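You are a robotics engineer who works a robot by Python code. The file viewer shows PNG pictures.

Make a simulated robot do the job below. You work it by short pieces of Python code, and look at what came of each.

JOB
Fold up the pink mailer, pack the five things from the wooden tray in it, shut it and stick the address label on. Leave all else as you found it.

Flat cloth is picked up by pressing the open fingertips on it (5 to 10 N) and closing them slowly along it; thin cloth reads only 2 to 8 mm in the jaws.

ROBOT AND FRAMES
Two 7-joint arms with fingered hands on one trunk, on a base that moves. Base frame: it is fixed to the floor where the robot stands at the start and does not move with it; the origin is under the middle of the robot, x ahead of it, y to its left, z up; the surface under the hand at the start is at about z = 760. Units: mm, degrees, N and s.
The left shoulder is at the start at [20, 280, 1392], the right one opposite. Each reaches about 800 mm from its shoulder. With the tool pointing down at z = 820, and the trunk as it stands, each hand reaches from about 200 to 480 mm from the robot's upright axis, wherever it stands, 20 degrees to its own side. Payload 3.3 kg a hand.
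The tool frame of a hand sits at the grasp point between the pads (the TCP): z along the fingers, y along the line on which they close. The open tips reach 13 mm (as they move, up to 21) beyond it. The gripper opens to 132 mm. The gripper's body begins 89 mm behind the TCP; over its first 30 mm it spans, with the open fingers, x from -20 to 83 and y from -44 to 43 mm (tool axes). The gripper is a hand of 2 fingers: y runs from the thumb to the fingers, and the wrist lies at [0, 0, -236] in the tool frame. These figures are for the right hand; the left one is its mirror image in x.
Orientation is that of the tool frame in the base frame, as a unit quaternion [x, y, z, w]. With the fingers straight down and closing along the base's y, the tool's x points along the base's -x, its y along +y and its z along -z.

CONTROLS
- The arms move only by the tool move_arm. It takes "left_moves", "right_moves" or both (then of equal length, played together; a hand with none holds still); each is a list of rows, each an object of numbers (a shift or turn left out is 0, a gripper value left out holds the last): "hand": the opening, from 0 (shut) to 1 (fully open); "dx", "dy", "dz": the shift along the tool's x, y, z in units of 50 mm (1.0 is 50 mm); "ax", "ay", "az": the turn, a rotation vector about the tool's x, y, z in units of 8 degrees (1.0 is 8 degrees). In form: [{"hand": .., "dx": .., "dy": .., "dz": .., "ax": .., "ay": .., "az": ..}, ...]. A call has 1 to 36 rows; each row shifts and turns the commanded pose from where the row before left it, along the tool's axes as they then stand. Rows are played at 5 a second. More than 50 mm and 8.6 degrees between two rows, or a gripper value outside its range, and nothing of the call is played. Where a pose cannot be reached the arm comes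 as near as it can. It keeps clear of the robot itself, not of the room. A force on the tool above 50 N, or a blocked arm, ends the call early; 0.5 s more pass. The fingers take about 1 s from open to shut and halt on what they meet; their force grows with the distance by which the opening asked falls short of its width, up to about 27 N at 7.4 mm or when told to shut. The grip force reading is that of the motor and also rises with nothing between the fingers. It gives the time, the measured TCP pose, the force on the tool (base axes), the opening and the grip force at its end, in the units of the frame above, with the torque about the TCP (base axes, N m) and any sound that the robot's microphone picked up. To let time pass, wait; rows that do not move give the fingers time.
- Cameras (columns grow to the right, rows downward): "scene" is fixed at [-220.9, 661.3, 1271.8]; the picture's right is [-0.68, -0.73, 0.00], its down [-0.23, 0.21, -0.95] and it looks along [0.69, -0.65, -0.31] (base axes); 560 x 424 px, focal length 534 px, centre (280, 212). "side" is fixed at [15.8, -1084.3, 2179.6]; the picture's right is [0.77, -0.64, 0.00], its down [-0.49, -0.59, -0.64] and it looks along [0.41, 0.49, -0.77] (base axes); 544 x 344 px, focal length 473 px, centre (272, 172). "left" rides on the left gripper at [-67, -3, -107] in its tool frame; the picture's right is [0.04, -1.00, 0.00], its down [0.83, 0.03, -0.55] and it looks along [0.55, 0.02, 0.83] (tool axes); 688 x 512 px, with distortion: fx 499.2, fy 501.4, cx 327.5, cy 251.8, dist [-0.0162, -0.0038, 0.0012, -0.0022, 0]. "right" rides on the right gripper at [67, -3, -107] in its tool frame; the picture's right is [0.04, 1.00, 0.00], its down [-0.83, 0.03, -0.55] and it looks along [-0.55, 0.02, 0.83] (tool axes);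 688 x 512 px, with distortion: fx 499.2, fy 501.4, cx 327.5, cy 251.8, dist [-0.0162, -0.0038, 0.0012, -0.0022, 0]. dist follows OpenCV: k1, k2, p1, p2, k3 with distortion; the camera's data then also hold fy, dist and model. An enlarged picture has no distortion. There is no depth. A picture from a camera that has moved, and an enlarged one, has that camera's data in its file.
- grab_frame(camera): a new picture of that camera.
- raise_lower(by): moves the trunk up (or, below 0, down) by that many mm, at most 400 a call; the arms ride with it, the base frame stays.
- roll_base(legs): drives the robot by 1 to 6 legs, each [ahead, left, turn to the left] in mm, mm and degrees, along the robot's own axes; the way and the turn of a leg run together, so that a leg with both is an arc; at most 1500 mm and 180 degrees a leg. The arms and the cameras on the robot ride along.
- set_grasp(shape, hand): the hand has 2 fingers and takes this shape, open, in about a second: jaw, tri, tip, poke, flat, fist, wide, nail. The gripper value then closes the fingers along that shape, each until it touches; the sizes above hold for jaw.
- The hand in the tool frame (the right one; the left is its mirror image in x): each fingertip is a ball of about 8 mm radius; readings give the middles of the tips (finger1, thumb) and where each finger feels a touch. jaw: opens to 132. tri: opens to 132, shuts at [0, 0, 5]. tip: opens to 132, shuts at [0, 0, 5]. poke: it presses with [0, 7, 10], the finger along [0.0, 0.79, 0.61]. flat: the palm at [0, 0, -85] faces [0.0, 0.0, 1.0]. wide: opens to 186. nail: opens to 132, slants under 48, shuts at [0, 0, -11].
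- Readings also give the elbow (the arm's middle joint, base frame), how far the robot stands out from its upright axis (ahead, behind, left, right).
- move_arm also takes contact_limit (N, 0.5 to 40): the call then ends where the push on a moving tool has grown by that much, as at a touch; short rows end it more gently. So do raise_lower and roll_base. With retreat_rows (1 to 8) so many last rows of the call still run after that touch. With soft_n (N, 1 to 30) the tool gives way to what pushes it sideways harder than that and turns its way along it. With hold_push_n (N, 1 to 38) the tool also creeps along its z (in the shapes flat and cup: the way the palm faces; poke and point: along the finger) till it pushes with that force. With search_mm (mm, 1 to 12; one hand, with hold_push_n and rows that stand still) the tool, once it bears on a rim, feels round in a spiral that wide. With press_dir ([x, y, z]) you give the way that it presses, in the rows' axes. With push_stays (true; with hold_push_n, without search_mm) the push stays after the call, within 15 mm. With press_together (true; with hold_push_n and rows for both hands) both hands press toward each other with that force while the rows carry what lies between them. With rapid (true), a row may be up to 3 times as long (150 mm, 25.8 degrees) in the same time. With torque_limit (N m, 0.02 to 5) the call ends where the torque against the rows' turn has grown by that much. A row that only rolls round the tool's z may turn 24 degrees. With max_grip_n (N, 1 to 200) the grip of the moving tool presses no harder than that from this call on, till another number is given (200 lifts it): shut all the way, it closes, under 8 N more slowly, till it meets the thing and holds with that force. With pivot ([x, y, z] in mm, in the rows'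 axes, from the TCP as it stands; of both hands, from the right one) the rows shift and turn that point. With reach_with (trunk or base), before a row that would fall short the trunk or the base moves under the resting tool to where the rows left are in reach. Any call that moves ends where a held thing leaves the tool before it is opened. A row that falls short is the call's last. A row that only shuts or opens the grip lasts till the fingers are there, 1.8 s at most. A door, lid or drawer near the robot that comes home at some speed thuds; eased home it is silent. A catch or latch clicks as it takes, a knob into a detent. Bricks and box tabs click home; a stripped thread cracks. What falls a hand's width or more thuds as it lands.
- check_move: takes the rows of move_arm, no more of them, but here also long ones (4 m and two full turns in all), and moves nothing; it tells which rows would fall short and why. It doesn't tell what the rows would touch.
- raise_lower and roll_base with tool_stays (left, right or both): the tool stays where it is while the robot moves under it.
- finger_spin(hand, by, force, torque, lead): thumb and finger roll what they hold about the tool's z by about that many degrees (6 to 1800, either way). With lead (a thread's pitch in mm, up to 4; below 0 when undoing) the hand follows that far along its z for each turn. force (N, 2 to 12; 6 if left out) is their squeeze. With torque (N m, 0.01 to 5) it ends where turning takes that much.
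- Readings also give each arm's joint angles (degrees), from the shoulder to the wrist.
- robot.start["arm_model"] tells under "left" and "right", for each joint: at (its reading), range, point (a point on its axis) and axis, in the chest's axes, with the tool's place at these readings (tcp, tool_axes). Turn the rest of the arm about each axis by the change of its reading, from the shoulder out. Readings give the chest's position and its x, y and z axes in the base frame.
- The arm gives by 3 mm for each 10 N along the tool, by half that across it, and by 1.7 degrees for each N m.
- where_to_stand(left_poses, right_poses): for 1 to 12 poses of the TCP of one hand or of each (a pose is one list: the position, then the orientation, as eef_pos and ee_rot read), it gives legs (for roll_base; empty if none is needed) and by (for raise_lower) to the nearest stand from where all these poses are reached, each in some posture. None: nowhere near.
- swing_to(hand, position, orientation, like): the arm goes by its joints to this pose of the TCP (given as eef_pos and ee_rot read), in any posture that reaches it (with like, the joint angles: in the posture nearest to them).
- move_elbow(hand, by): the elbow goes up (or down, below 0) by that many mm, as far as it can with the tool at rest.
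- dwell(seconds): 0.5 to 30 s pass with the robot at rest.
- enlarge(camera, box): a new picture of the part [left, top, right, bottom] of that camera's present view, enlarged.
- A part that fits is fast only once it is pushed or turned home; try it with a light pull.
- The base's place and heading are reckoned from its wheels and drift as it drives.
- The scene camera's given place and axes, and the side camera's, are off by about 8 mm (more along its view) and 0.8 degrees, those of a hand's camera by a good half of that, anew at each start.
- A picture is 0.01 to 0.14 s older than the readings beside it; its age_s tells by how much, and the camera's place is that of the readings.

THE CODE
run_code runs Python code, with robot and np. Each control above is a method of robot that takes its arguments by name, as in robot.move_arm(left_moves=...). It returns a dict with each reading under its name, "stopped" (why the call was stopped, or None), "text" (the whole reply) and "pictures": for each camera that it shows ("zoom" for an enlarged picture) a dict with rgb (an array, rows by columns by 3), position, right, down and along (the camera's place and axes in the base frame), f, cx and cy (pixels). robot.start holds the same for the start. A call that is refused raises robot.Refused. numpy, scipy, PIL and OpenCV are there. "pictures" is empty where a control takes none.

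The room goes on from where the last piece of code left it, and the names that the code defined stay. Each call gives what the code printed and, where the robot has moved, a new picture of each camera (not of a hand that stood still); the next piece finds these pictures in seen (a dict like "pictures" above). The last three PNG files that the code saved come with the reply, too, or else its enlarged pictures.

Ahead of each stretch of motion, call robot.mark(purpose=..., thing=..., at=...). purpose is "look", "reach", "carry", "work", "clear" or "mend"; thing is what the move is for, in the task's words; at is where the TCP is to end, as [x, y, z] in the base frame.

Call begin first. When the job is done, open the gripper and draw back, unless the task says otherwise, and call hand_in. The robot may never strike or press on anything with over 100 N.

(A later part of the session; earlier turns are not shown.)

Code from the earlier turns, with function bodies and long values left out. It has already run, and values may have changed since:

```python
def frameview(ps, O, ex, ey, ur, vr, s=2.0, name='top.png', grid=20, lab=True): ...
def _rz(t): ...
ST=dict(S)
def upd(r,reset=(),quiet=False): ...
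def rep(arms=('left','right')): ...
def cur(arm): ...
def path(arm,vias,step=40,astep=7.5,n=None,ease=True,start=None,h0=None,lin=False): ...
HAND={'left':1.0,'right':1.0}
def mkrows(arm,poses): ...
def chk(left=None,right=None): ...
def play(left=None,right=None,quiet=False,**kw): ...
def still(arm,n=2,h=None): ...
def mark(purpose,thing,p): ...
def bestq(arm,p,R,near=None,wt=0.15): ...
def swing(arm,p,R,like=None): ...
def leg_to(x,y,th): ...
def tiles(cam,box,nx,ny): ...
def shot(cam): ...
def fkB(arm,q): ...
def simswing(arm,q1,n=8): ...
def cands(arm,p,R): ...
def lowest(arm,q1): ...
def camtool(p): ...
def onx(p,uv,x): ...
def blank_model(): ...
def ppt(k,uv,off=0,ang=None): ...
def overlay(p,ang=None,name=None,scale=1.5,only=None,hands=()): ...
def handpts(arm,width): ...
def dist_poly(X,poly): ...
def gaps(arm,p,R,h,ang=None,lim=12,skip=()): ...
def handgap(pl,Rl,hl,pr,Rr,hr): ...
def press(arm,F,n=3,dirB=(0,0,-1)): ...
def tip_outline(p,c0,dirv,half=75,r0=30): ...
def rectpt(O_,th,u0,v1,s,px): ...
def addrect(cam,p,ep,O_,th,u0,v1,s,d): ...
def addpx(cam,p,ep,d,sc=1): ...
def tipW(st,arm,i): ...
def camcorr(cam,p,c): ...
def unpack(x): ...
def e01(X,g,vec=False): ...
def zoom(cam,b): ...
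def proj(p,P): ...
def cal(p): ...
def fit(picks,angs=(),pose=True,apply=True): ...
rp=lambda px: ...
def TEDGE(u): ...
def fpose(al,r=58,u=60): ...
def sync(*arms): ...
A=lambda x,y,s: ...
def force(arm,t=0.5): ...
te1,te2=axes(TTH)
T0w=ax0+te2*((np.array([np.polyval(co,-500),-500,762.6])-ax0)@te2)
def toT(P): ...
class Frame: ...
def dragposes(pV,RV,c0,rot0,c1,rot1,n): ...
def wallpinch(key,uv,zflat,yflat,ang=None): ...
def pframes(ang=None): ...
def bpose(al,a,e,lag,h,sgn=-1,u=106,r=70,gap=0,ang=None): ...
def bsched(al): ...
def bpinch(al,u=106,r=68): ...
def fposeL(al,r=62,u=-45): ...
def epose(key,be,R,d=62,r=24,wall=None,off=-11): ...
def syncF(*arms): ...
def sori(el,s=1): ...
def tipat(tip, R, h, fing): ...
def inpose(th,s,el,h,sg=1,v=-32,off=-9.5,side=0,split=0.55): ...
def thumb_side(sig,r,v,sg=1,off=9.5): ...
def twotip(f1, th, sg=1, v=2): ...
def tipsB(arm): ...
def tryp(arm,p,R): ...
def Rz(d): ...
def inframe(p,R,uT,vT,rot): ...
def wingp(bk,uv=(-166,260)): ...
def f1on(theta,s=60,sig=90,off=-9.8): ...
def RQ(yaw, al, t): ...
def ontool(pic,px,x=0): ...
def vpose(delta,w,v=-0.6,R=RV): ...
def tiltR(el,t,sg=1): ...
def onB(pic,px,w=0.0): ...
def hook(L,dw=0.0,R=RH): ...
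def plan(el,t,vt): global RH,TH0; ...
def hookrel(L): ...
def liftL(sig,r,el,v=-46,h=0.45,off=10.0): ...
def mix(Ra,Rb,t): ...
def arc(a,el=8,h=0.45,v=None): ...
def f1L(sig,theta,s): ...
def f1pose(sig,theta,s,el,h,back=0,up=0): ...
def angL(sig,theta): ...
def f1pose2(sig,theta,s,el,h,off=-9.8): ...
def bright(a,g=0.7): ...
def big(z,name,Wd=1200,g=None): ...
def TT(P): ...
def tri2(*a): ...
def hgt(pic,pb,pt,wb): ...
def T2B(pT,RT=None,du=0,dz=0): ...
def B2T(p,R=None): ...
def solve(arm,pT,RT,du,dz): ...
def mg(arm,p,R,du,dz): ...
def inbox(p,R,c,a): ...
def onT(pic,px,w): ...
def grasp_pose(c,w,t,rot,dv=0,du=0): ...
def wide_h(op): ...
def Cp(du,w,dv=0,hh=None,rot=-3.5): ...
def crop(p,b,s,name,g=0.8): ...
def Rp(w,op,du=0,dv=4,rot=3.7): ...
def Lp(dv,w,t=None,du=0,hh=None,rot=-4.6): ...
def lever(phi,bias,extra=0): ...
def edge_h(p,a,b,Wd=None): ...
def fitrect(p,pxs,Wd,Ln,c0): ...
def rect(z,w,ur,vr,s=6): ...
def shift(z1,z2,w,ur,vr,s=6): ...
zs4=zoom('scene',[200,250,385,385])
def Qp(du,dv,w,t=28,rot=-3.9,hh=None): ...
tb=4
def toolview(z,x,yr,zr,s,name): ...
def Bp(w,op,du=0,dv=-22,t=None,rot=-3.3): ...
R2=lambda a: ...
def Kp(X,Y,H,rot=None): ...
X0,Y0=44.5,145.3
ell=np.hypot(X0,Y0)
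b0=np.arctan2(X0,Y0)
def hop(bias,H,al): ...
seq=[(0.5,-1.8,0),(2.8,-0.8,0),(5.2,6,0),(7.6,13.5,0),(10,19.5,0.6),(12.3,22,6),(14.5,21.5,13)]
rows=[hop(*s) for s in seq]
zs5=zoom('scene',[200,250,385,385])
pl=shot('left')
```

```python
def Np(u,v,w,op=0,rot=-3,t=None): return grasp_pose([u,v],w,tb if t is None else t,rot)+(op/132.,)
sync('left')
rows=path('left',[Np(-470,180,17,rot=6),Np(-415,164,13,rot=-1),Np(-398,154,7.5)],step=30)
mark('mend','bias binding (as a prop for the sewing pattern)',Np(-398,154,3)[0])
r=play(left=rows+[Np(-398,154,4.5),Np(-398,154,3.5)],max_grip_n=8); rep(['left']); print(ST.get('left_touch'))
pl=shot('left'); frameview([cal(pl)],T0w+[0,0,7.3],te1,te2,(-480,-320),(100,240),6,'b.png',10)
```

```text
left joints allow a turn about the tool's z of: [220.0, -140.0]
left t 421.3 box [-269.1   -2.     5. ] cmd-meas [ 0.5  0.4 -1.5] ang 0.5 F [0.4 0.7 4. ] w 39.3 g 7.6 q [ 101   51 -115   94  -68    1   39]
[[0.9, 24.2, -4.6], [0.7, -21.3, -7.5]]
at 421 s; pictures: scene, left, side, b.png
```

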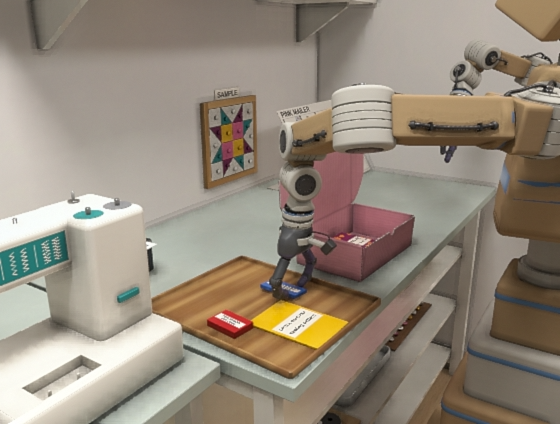

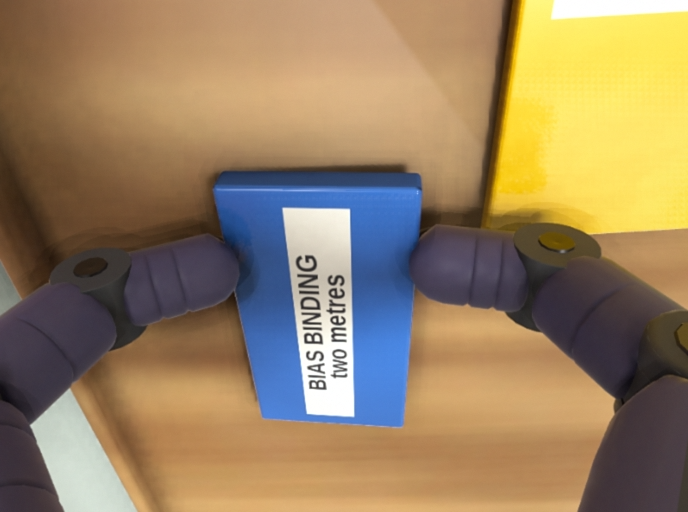

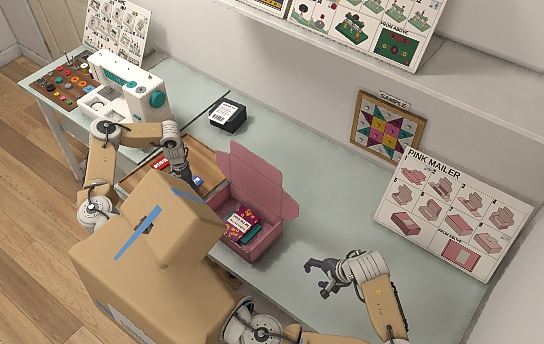

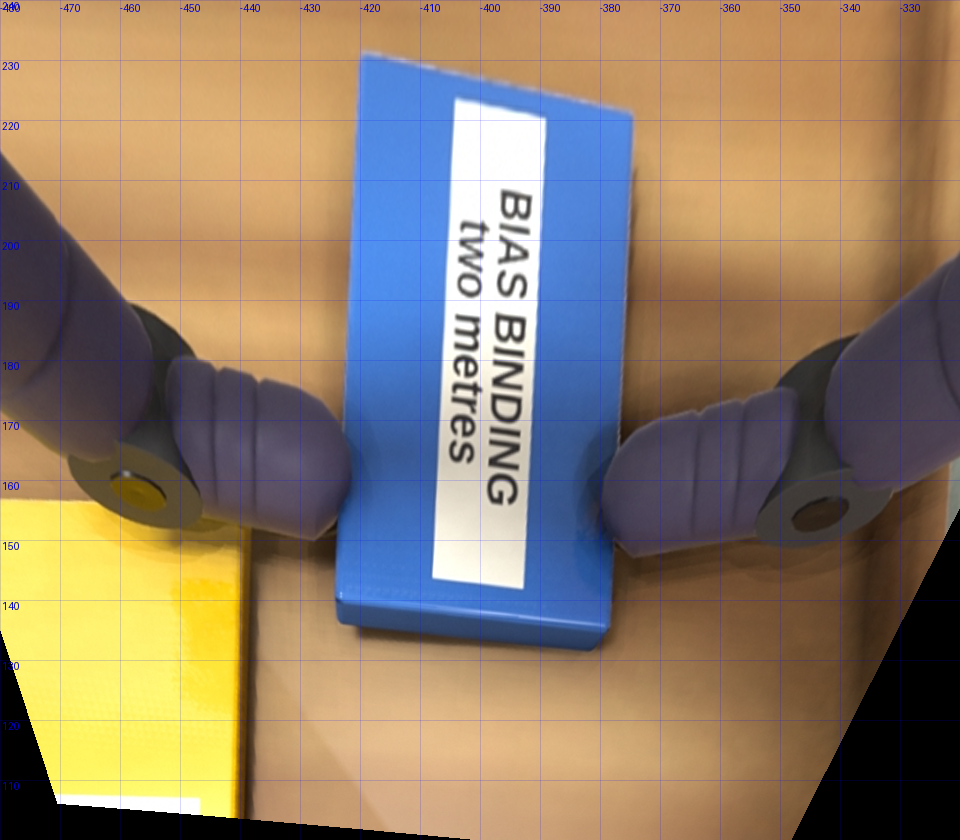

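```python
p,R=cur('left')
mark('clear','bias binding',p+[0,0,20])
r=play(left=[(p+[0,0,0.5],R,46/132),(p+[0,0,3],R,49/132),(p+[0,0,18],R,49/132)]); rep(['left'])
cR=np.array([-563.3,180.7]); tr_=10
def Rp(w,op,du=0,dv=-8,rot=-7.3): return grasp_pose(cR,w,tr_,rot,dv=dv,du=du)+(op/132.,)
mark('mend','snaps (as a lifter for the sewing pattern)',Rp(19,50)[0])
r=play(left=path('left',[Np(-430,158,36,90),Np(-480,164,42,130,rot=-5,t=7)],step=32)); rep(['left'])
r=robot.set_grasp(shape='jaw',hand='left'); upd(r); HAND['left']=1.0
r=play(left=path('left',[Rp(42,75,du=35),Rp(36,52,du=2)],step=26)+[Rp(33,52)]); rep(['left'])
pl=shot('left'); frameview([cal(pl)],T0w+[0,0,16.3],te1,te2,(-640,-490),(120,240),6,'a.png',10)
print([B2T(t) for t in tipsB('left')])
```

```text
left joints allow a turn about the tool's z of: [220.0, -130.0]
left t 422.9 box [-270.1   -1.5   22.2] cmd-meas [ 1.4 -0.2 -0.7] ang 0.5 F [-0.4  0.3  0.5] w 49.1 g 0.1 q [ 103   52 -114   95  -70    2   39]
left joints allow a turn about the tool's z of: [200.0, -150.0]
left t 424.4 box [-350.2    5.7   43. ] cmd-meas [-0.8 -0.8 -1. ] ang 0.2 F [0.1 0.1 0.6] w 128.9 g 0.1 q [ 107   60 -115   86  -71    5   20]
left joints allow a turn about the tool's z of: [180.0, -180.0]
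left t 427.0 box [-438.2   10.    34.4] cmd-meas [ 2.6  0.2 -1.4] ang 0.3 F [-0.2 -1.  -0.7] w 53.5 g 0.0 q [ 104   62 -119   67  -64   12   -1]
[array([-535.32584941,  169.3342801 ,   29.4       ]), array([-603.28359463,  176.56925525,   30.        ])]
at 427 s; pictures: scene, left, side, a.png
```

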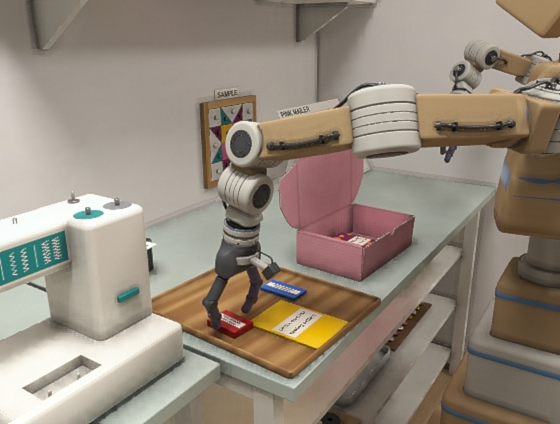

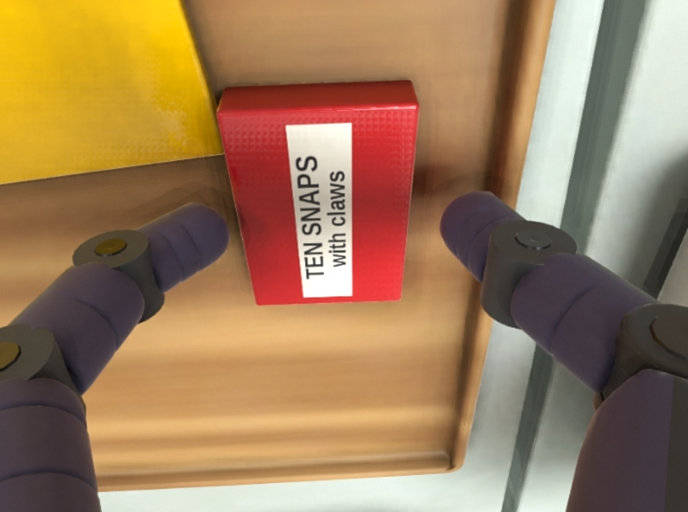

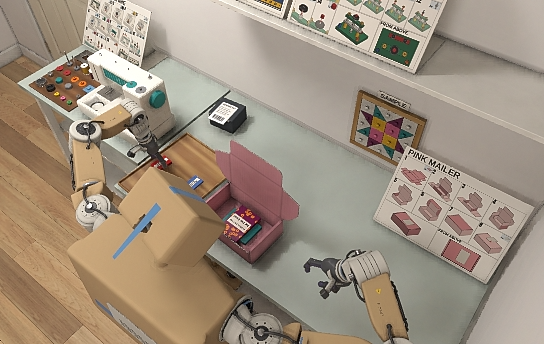

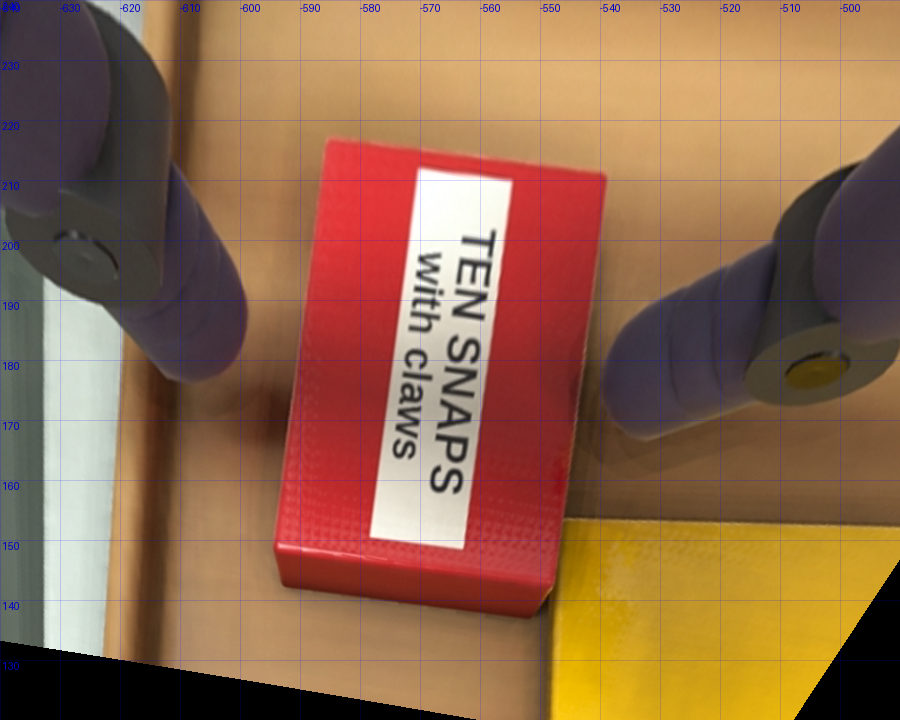

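```python
cR=np.array([-565.3,179.9]); ST.pop('left_touch',None)
r=play(left=[Rp(24,53,rot=-7.5),Rp(20.5,53,rot=-7.5)]); rep(['left'])
r=play(left=[Rp(17,53,rot=-7.5)],contact_limit=2.0); rep(['left']); print(ST.get('left_touch'),[B2T(t) for t in tipsB('left')])
p,R=cur('left'); pw=max(p[2]-0.4,18.0)
hb=24/132.
r=play(left=[Rp(pw,45,rot=-7.5)]+[Rp(pw,24,rot=-7.5)]*4,max_grip_n=25); rep(['left']); print(ST.get('left_touch'),ST['left_fingertips'],[B2T(t) for t in tipsB('left')])
pl=shot('left'); frameview([cal(pl)],T0w+[0,0,16.3],te1,te2,(-640,-490),(120,240),6,'a.png',10)
```

```text
left joints allow a turn about the tool's z of: [180.0, -190.0]
left t 427.8 box [-440.1    9.6   21.7] cmd-meas [ 2.5 -0.3 -1.2] ang 0.5 F [-0.2  0.9  0.7] w 53.3 g 0.1 q [ 103   62 -118   67  -64   12   -1]
STOPPED: stopped in row 1 (left hand): the force on the tool changed by as much as was asked; the commanded pose now lies on the row's line, as far along as the tool got
left joints allow a turn about the tool's z of: [180.0, -180.0]|stopped in row 1 (left hand): the force on the tool changed by as much as was asked; the commanded pose now lies on the row's line, as far along as the tool got
left t 428.9 box [-437.8    8.5   18.3] cmd-meas [0. 0. 0.] ang 0.0 F [ 0.3 -0.2  1.4] w 53.0 g 0.1 q [ 103   62 -118   67  -63   12   -1]
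[[-5.0, 34.6, 14.6], None] [array([-532.68230124,  167.92302072,   12.8       ]), array([-601.16460241,  176.98141053,   13.2       ])]
left joints allow a turn about the tool's z of: [180.0, -190.0]
left t 430.2 box [-438.7    9.2   17.9] cmd-meas [1.1 0.1 0.1] ang 0.3 F [-0.9 -0.4  0.3] w 43.5 g 25.5 q [ 102   62 -119   66  -63   12   -2]
[[-0.1, 25.1, 5.4], [0.0, -24.0, 3.2]] [[0.2, 28.6, 4.1], [0.0, -29.0, 4.4]] [array([-538.94354162,  168.98456151,   13.9       ]), array([-596.07734734,  176.5692991 ,   13.5       ])]
at 430 s; pictures: scene, left, side, a.png
```

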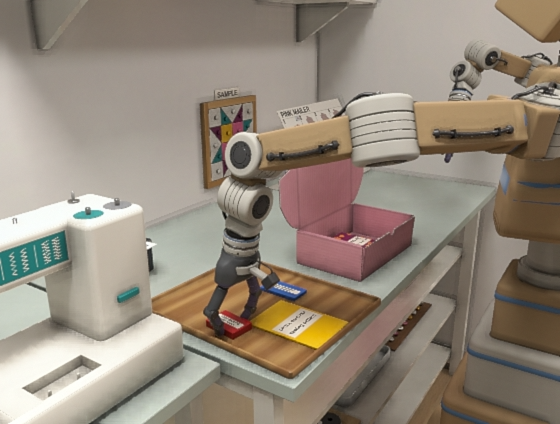

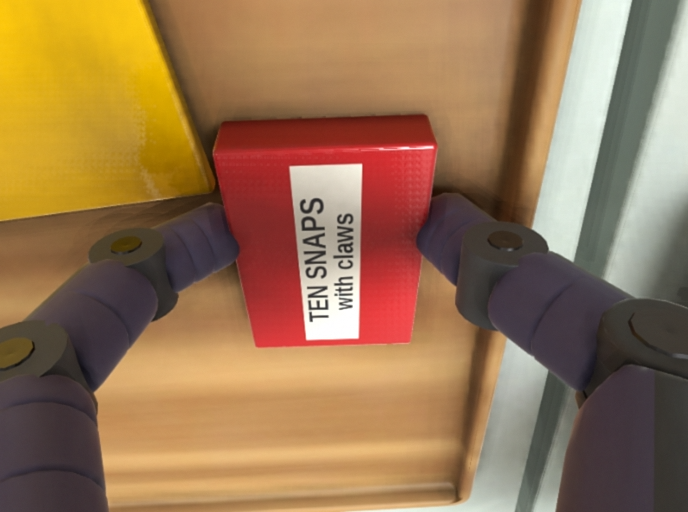

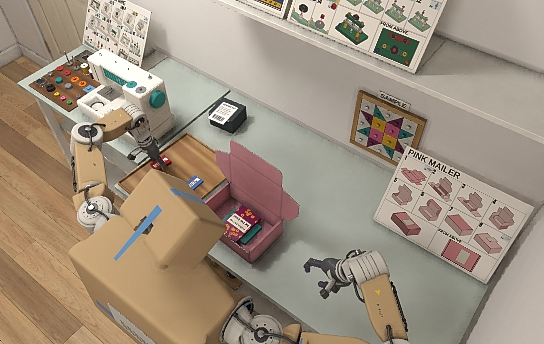

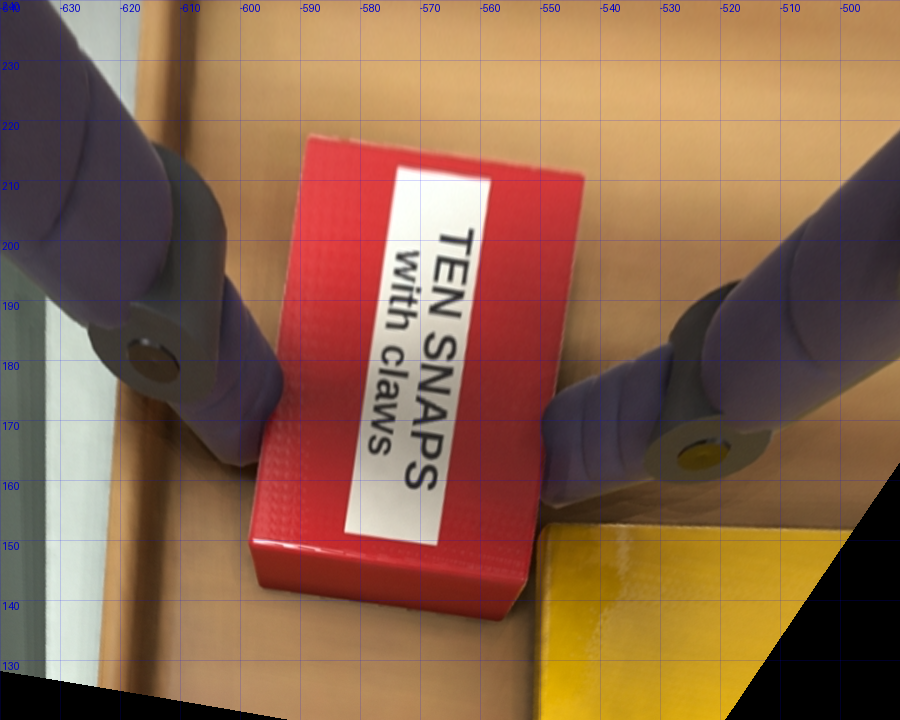

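```python
Kh=np.array([23.2,-26.0]); rotB=-19.0; w0=18.2
def Kq(u,v,H,rot=None):
    rot=rotB if rot is None else rot
    return grasp_pose(np.array([u,v])-R2(rot)@Kh,w0+H,tr_,rot)+(hb,)
p,R=cur('left')
rows=path('left',[(p+[0,4,8],R,hb),Kq(-510,162,11,rot=-12),Kq(-465,166,7),Kq(-457,164,1.5)],step=26)
mark('mend','snaps (as a lifter for the sewing pattern)',rows[-1][0])
r=play(left=rows+[Kq(-457,163,0),Kq(-457,162,-0.3)]); rep(['left']); print(ST.get('left_touch'))
pl=shot('left'); frameview([cal(pl)],T0w+[0,0,7.3],te1,te2,(-530,-370),(110,230),6,'a.png',10)
zs6=zoom('scene',[200,250,385,385]); frameview([cal(zs6)],T0w+[0,0,7.3],te1,te2,(-640,-300),(-30,240),3,'b.png',20)
```

```text
left joints allow a turn about the tool's z of: [180.0, -180.0]
left t 432.1 box [-342.4   35.7   18.3] cmd-meas [-0.3 -0.2 -0.4] ang 0.3 F [0.2 0.2 0.2] w 43.5 g 24.4 q [ 101   56 -114   78  -64    7    4]
[[0.9, 24.2, 4.2], [0.1, -24.0, 3.9]]
at 432 s; pictures: scene, left, side, a.png, b.png
```

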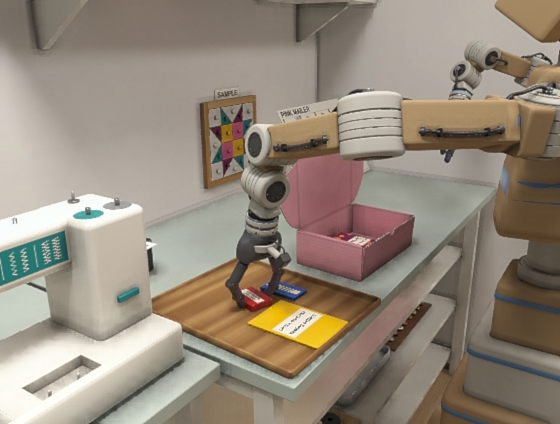

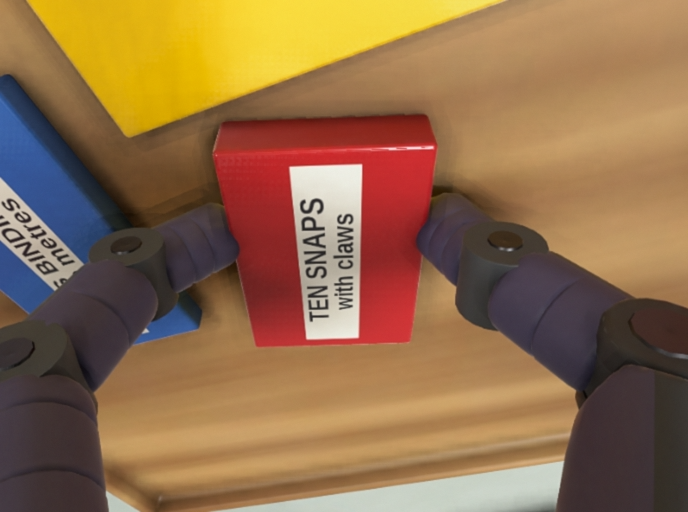

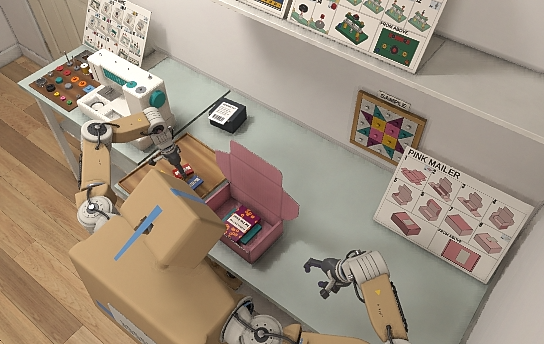

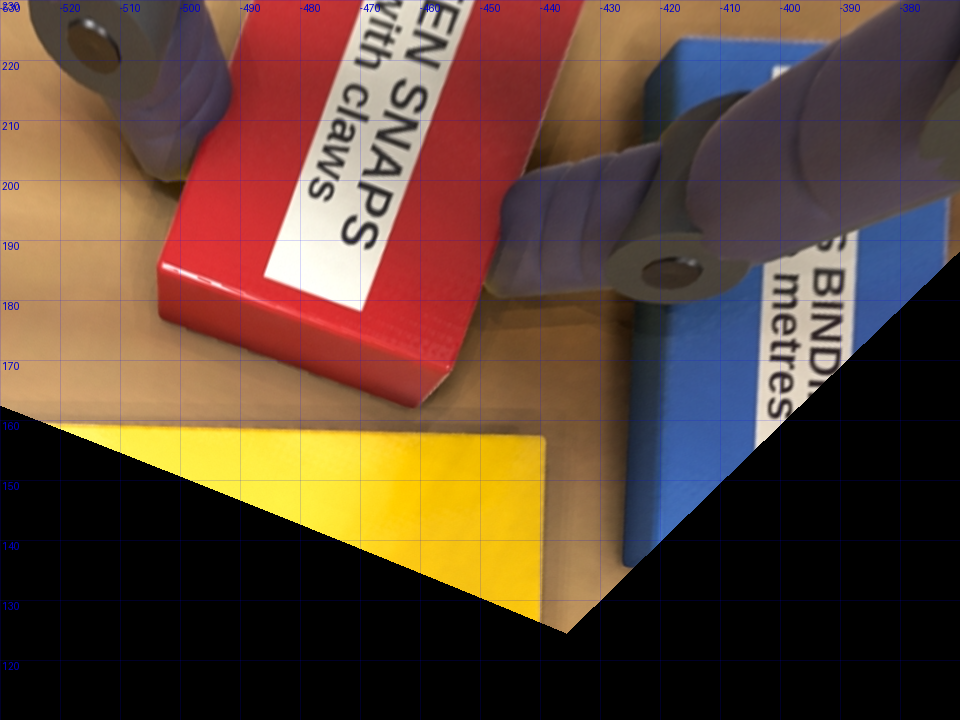

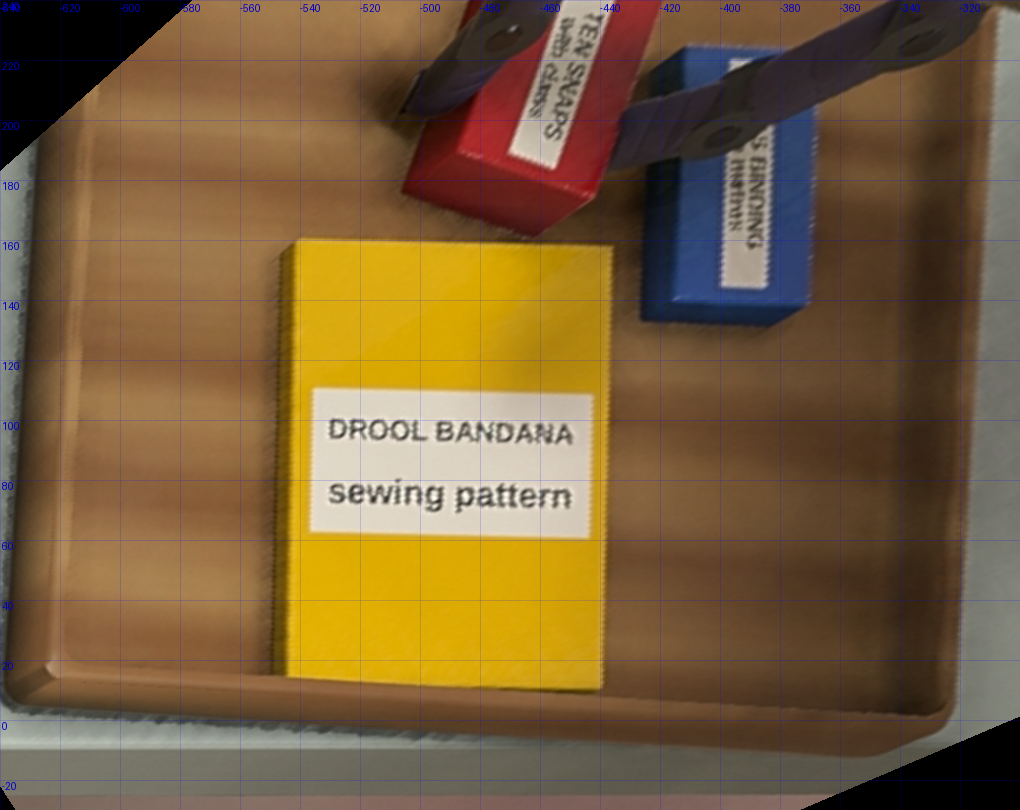

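```python
mark('work','sewing pattern',Kq(-454.5,152.5,0)[0])
r=play(left=[Kq(-457,157.5,-0.4),Kq(-455.8,154.5,-0.4),Kq(-454.5,152.7,-0.4)]); rep(['left'])
pl=shot('left'); frameview([cal(pl)],T0w+[0,0,7.3],te1,te2,(-530,-370),(110,230),6,'a.png',10)
zs7=zoom('scene',[200,250,385,385]); frameview([cal(zs7)],T0w+[0,0,7.3],te1,te2,(-640,-300),(-30,240),3,'b.png',20)
print('tray',shift(zs6,zs7,12.3,(-645,-590),(-10,45)),shift(zs6,zs7,12.3,(-430,-370),(120,175)))
```

```text
left joints allow a turn about the tool's z of: [180.0, -170.0]
left t 433.0 box [-339.9   26.9   17.7] cmd-meas [ 0.  -0.6  0.1] ang 0.3 F [-0.6  2.1  0.9] w 43.5 g 24.7 q [ 101   58 -114   82  -64    6    5]
tray [-0.   -0.05] [-0.01 -0.17]
at 433 s; pictures: scene, left, side, a.png, b.png
```

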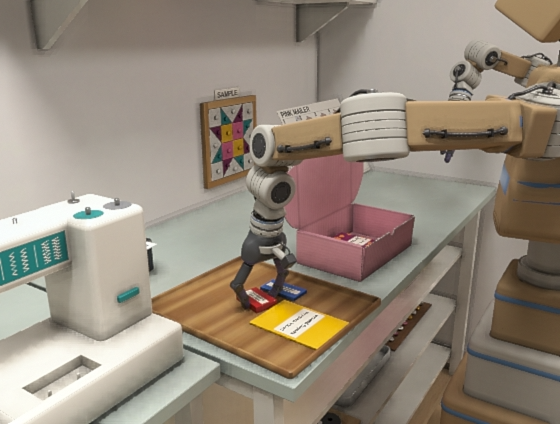

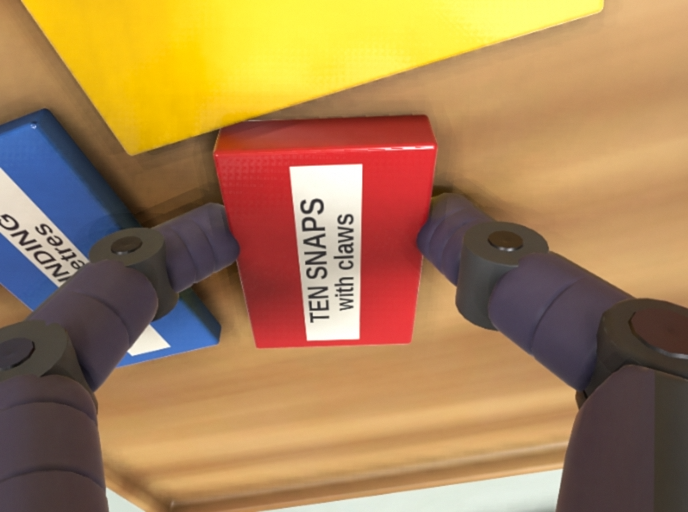

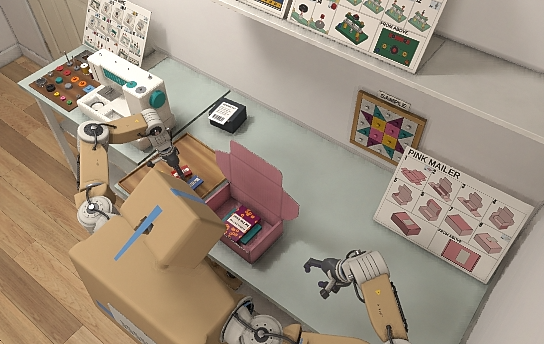

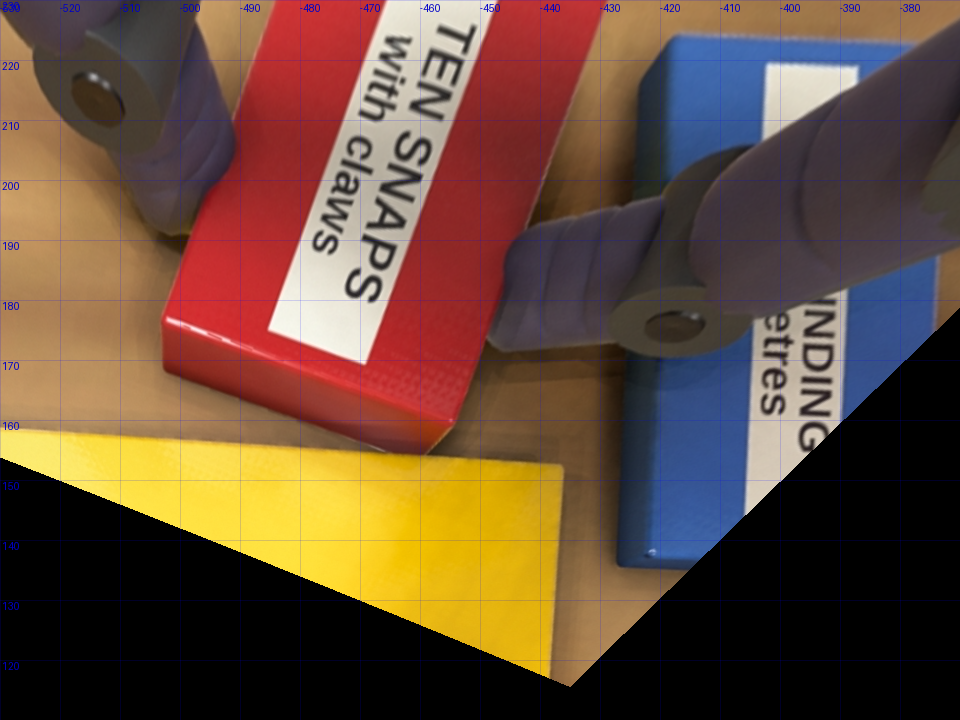

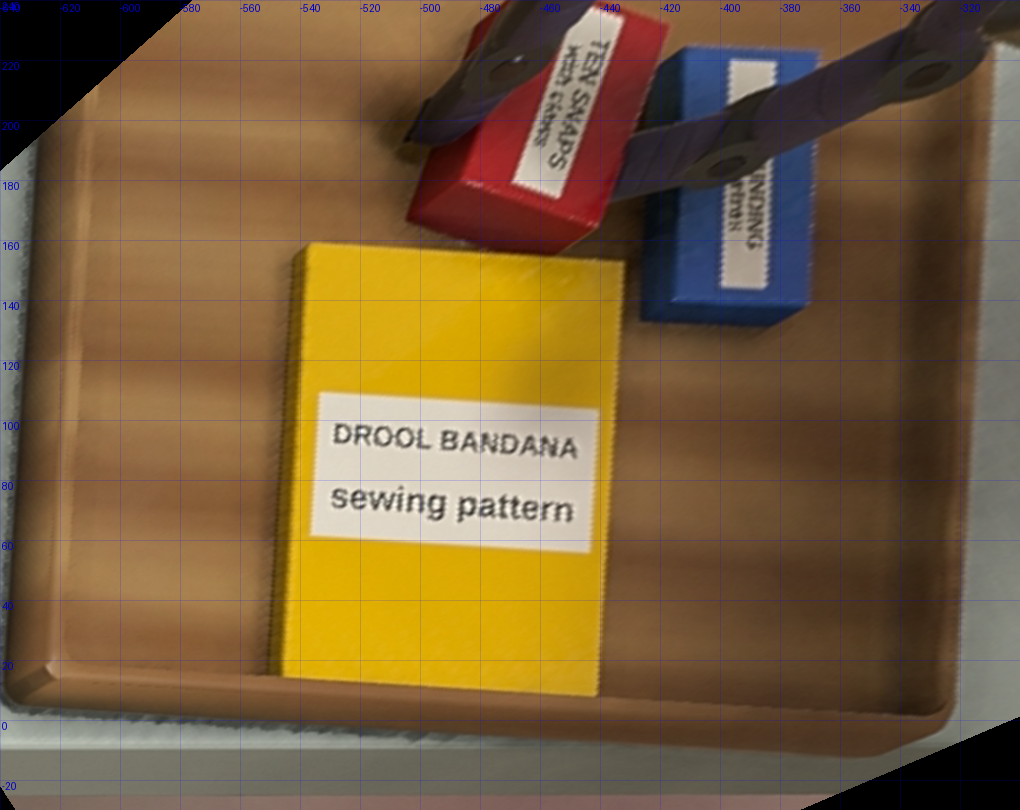

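```python
K0=np.array([-454.5,152.7]); rp=-3.6; X0,Y0=-23.5,147.0
O2=K0-R2(rp)@np.array([X0,Y0]); ell=np.hypot(X0,Y0); b0=np.arctan2(X0,Y0)
def hop(bias,H,al):
    rr=np.sqrt(ell**2-max(H,0)**2)-bias; b=b0+np.radians(al)
    k=O2+R2(rp)@np.array([rr*np.sin(b),rr*np.cos(b)]); return Kq(k[0],k[1],H)
seq=[(1.8,0.2,0),(4.0,7,0),(6.2,14.5,0.7),(8.5,19,4.5),(10.8,20,10),(13,19,16)]
rows=[hop(*s) for s in seq]
mark('work','sewing pattern',rows[-1][0])
r=play(left=rows); rep(['left']); print(ST.get('left_touch'))
zs8=zoom('scene',[200,250,385,385]); big(zs8,'c.png',1100,g=0.9)
```

```text
left joints allow a turn about the tool's z of: [190.0, -160.0]
left t 434.7 box [-301.7   11.2   36.4] cmd-meas [1.3 0.9 0.8] ang 0.3 F [-0.3 -0.8  0.1] w 43.5 g 24.9 q [ 105   59 -113   94  -67    2   15]
[[0.0, 24.1, 4.2], [-0.2, -24.0, 4.1]]
at 435 s; pictures: scene, left, side, c.png
```

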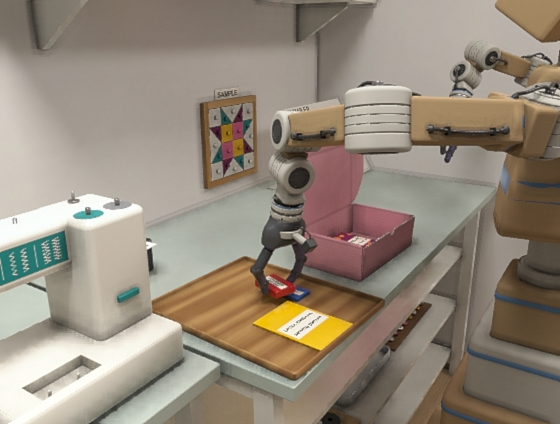

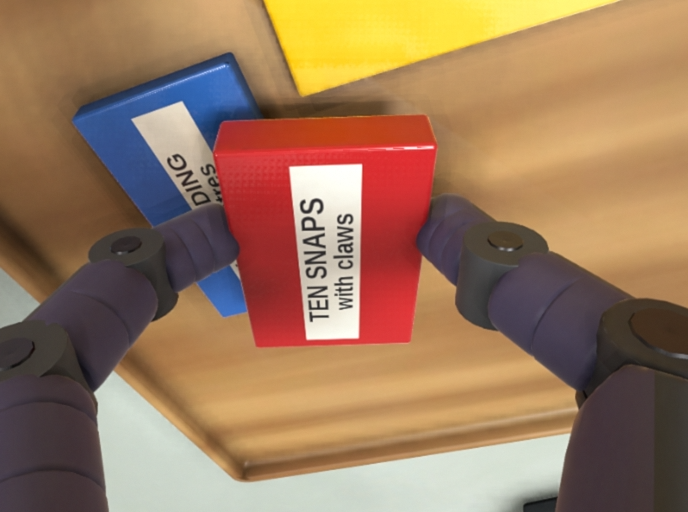

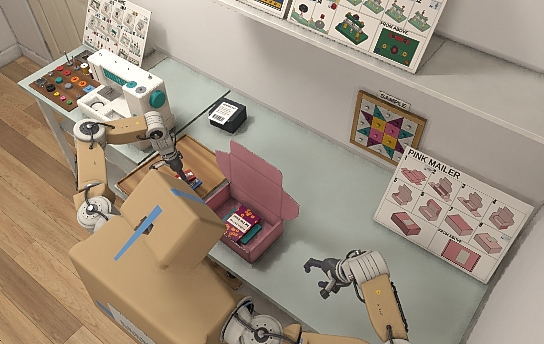

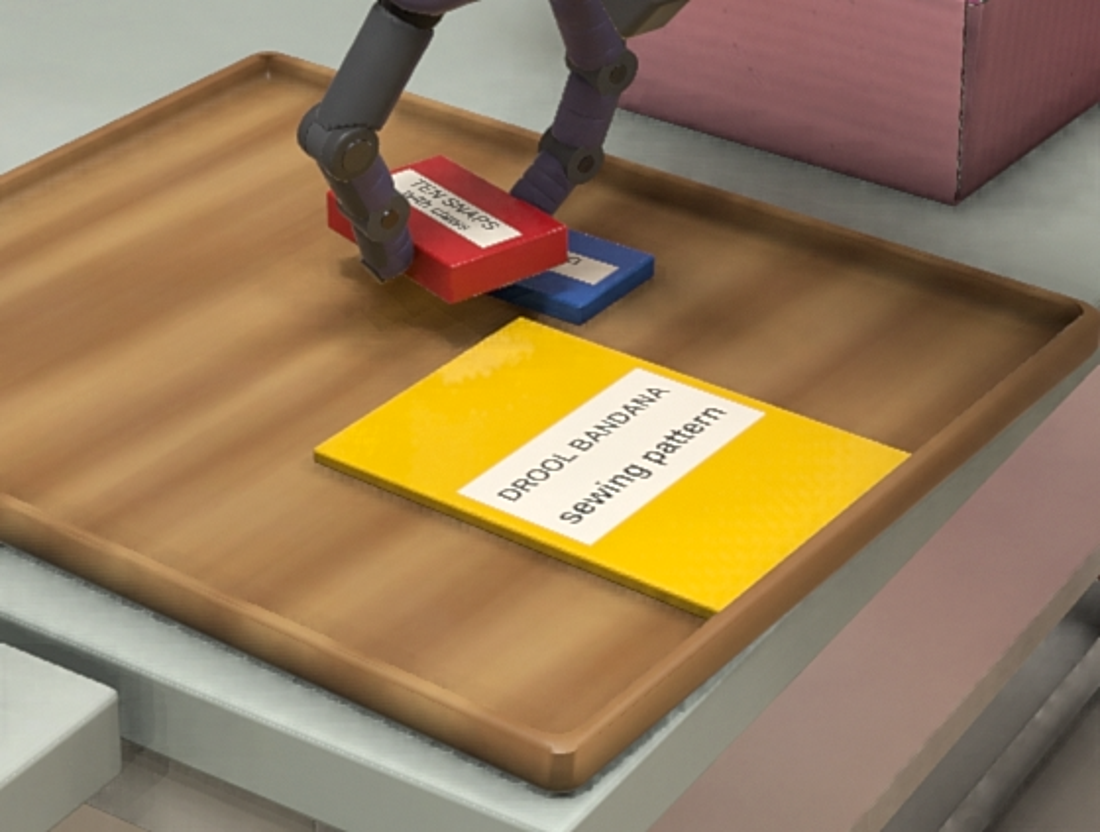

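```python
frameview([cal(zs8)],T0w+[0,0,7.3],te1,te2,(-640,-300),(-30,240),3,'b.png',20)
print('tray',shift(zs7,zs8,12.3,(-645,-590),(-15,45)),'pattern',shift(zs7,zs8,7.3,(-555,-430),(45,125)))
pl=shot('left'); frameview([cal(pl)],T0w+[0,0,7.3],te1,te2,(-530,-370),(100,220),6,'a.png',10)
```

```text
tray [-0.36 -6.43] pattern [ 0.18 -6.55]
at 435 s; pictures: b.png, a.png
```

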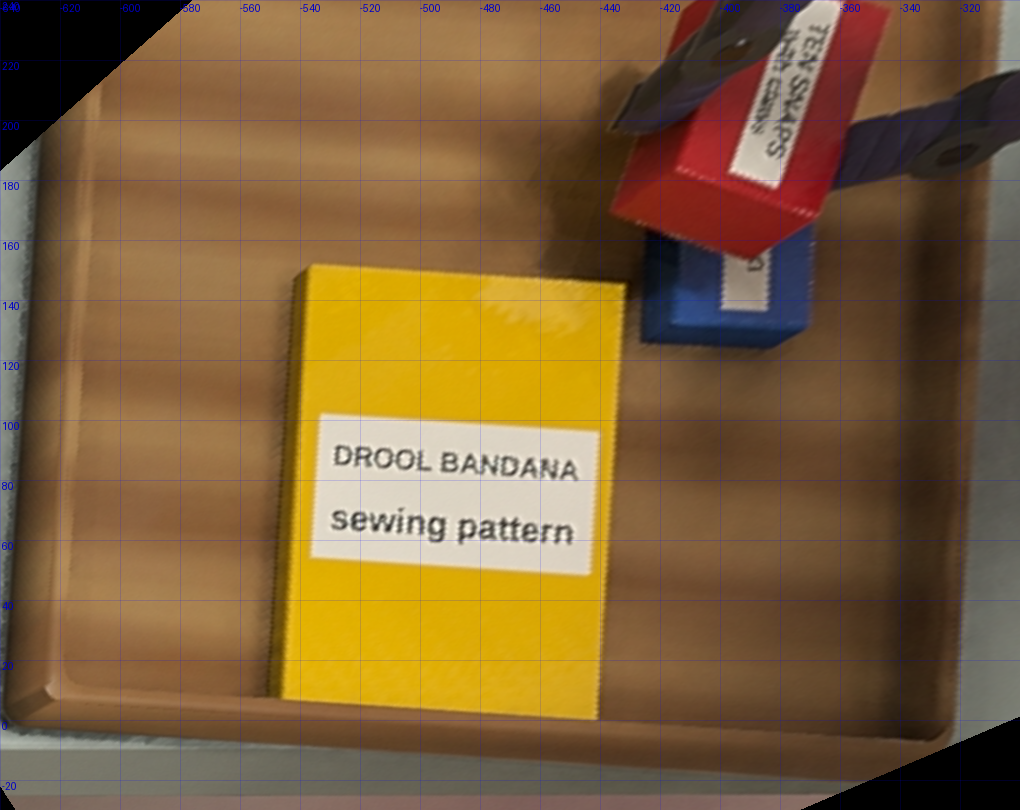

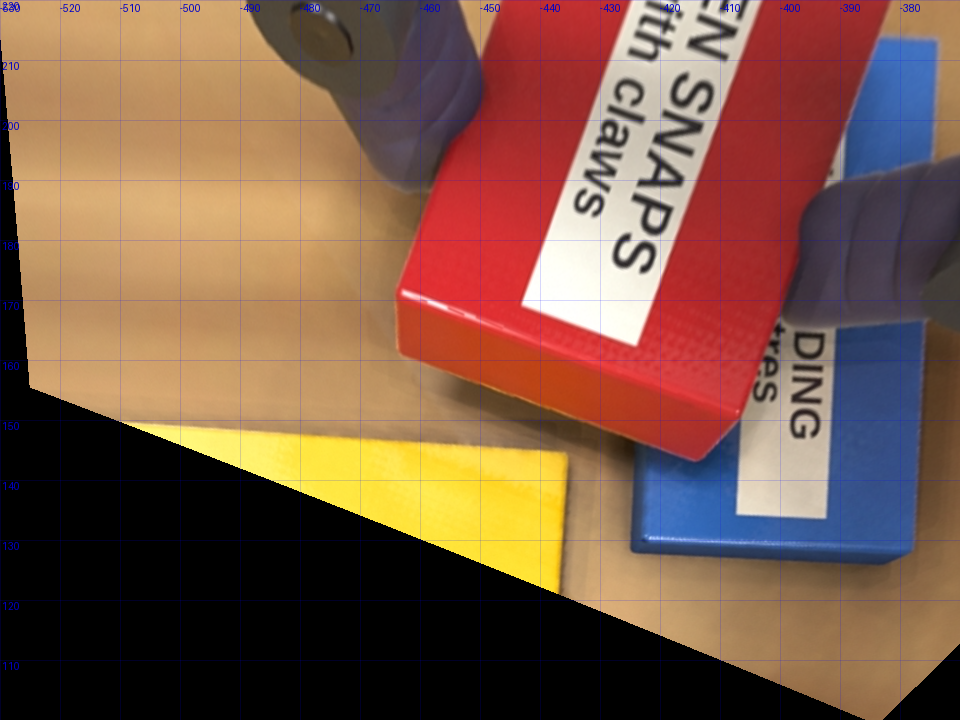

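```python
def Tp(u,v,w,t=None,rot=-3.6): return grasp_pose([u,v],w,tr_ if t is None else t,rot)+(hb,)
print(B2T(cur('left')[0]))
for t in (10,4,-2):
    P=[Tp(-455,80,36,rot=-12),Tp(-470,-20,36,t),Tp(-472,-60,30,t),Tp(-472,-60,17,t),Tp(-468,20,17,t),Tp(-466,20,36,t),Tp(-460,200,36)]
    print(t); chk(left=P)
zs=zoom('scene',[140,240,385,385]); frameview([cal(zs)],T0w+[0,0,12.5],te1,te2,(-660,-290),(-40,400),2.5,'b.png',20)
```

```text
[-429.16996209  169.03809849   37.2       ]
10
left_moves 7 every row is in reach
left fingertips at the last pose, as now bent (base frame): [[494.0, 20.0, 795.0], [484.0, 77.0, 795.0]]
4
left_moves 7 every row is in reach
left fingertips at the last pose, as now bent (base frame): [[494.0, 20.0, 794.0], [484.0, 77.0, 795.0]]
-2
left_moves 7 left hand would fall short: row 3, 4 (row 3: joint 3, 5 at its end (1 is at the shoulder); short by 21.0 mm and 0.0 degrees; another posture of the arm reaches the last pose; with reach_with the robot looks for a place from which the rows are in reach)
left fingertips at the last pose, as now bent (base frame): [[494.0, 20.0, 795.0], [484.0, 77.0, 795.0]]
at 435 s; pictures: scene, side, b.png
```

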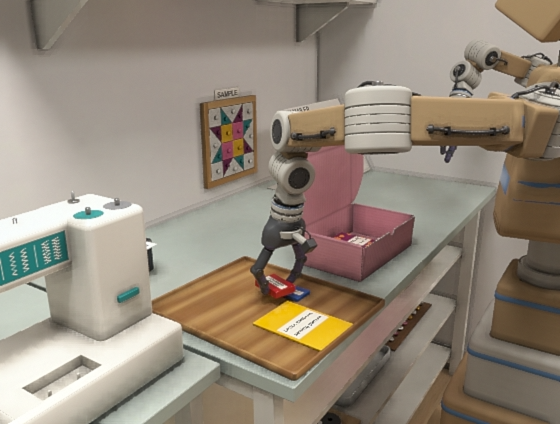

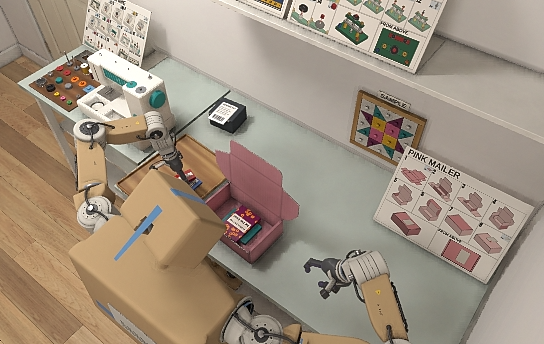

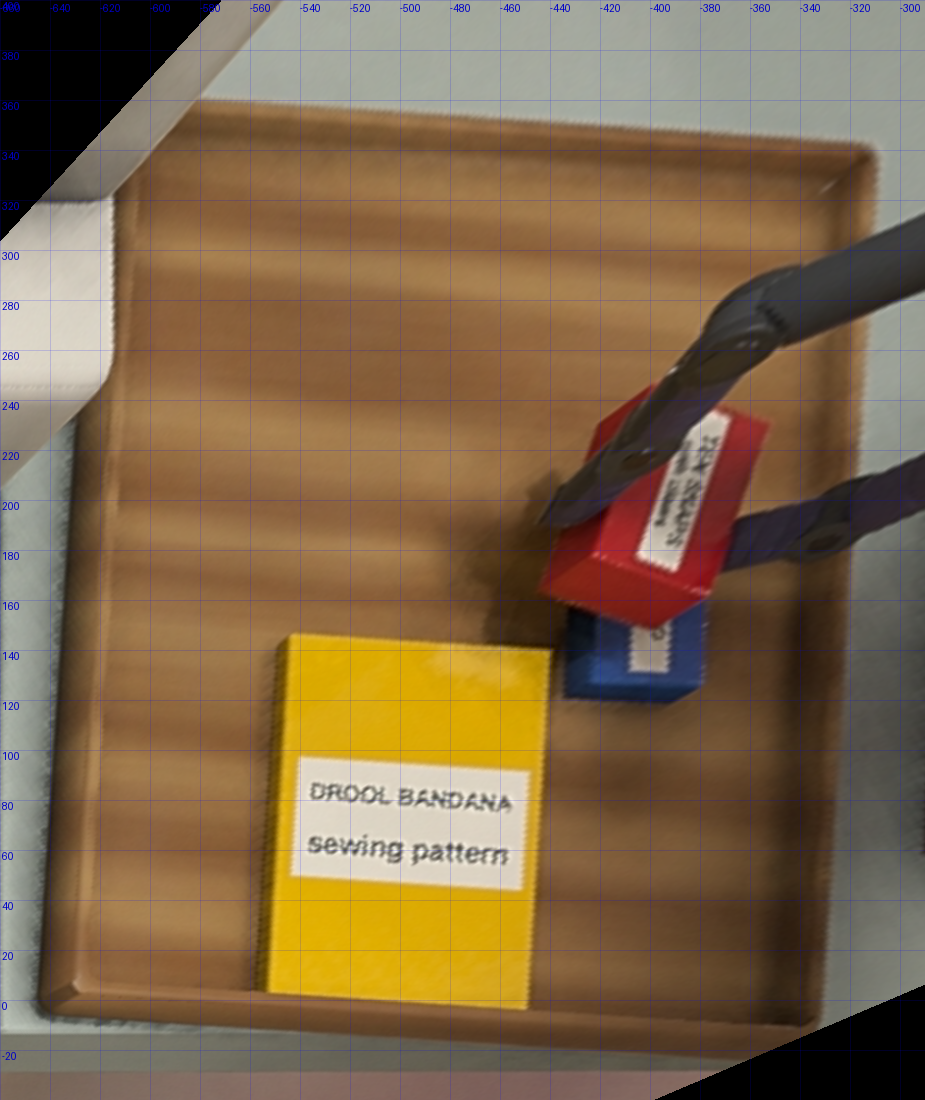

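```python
rows=path('left',[Tp(-455,80,38,rot=-12),Tp(-476,-25,37,rot=-4),Tp(-480,-60,33,rot=-2.5),Tp(-480,-64,22,rot=-2.5)],step=40)
mark('mend','wooden tray',Tp(-478,16,17.5)[0])
r=play(left=rows+[Tp(-480,-61,17.8,rot=-2.5)]); rep(['left'])
if not r['stopped']:
    rows=path('left',[Tp(-478,16,17.8,rot=-2.0)],step=13)
    r=play(left=rows); rep(['left'])
zs9=zoom('scene',[140,235,385,385]); frameview([cal(zs9)],T0w+[0,0,7.3],te1,te2,(-660,-290),(0,440),2.5,'b.png',20)
```

```text
left joints allow a turn about the tool's z of: [190.0, -140.0]
left t 437.0 box [-344.4 -219.6   16.4] cmd-meas [ 2.8 -0.2  1.4] ang 0.4 F [-0.4 -0.  -0.1] w 43.5 g 25.0 q [ 100  106 -108  136  -74  -14   23]
left joints allow a turn about the tool's z of: [200.0, -140.0]
left t 439.0 box [-343.7 -143.5   16.6] cmd-meas [0.9 0.7 1.2] ang 0.5 F [-0.5 -0.6  0.5] w 43.5 g 24.5 q [  99   90 -107  125  -73  -11   29]
at 439 s; pictures: scene, left, side, b.png
```

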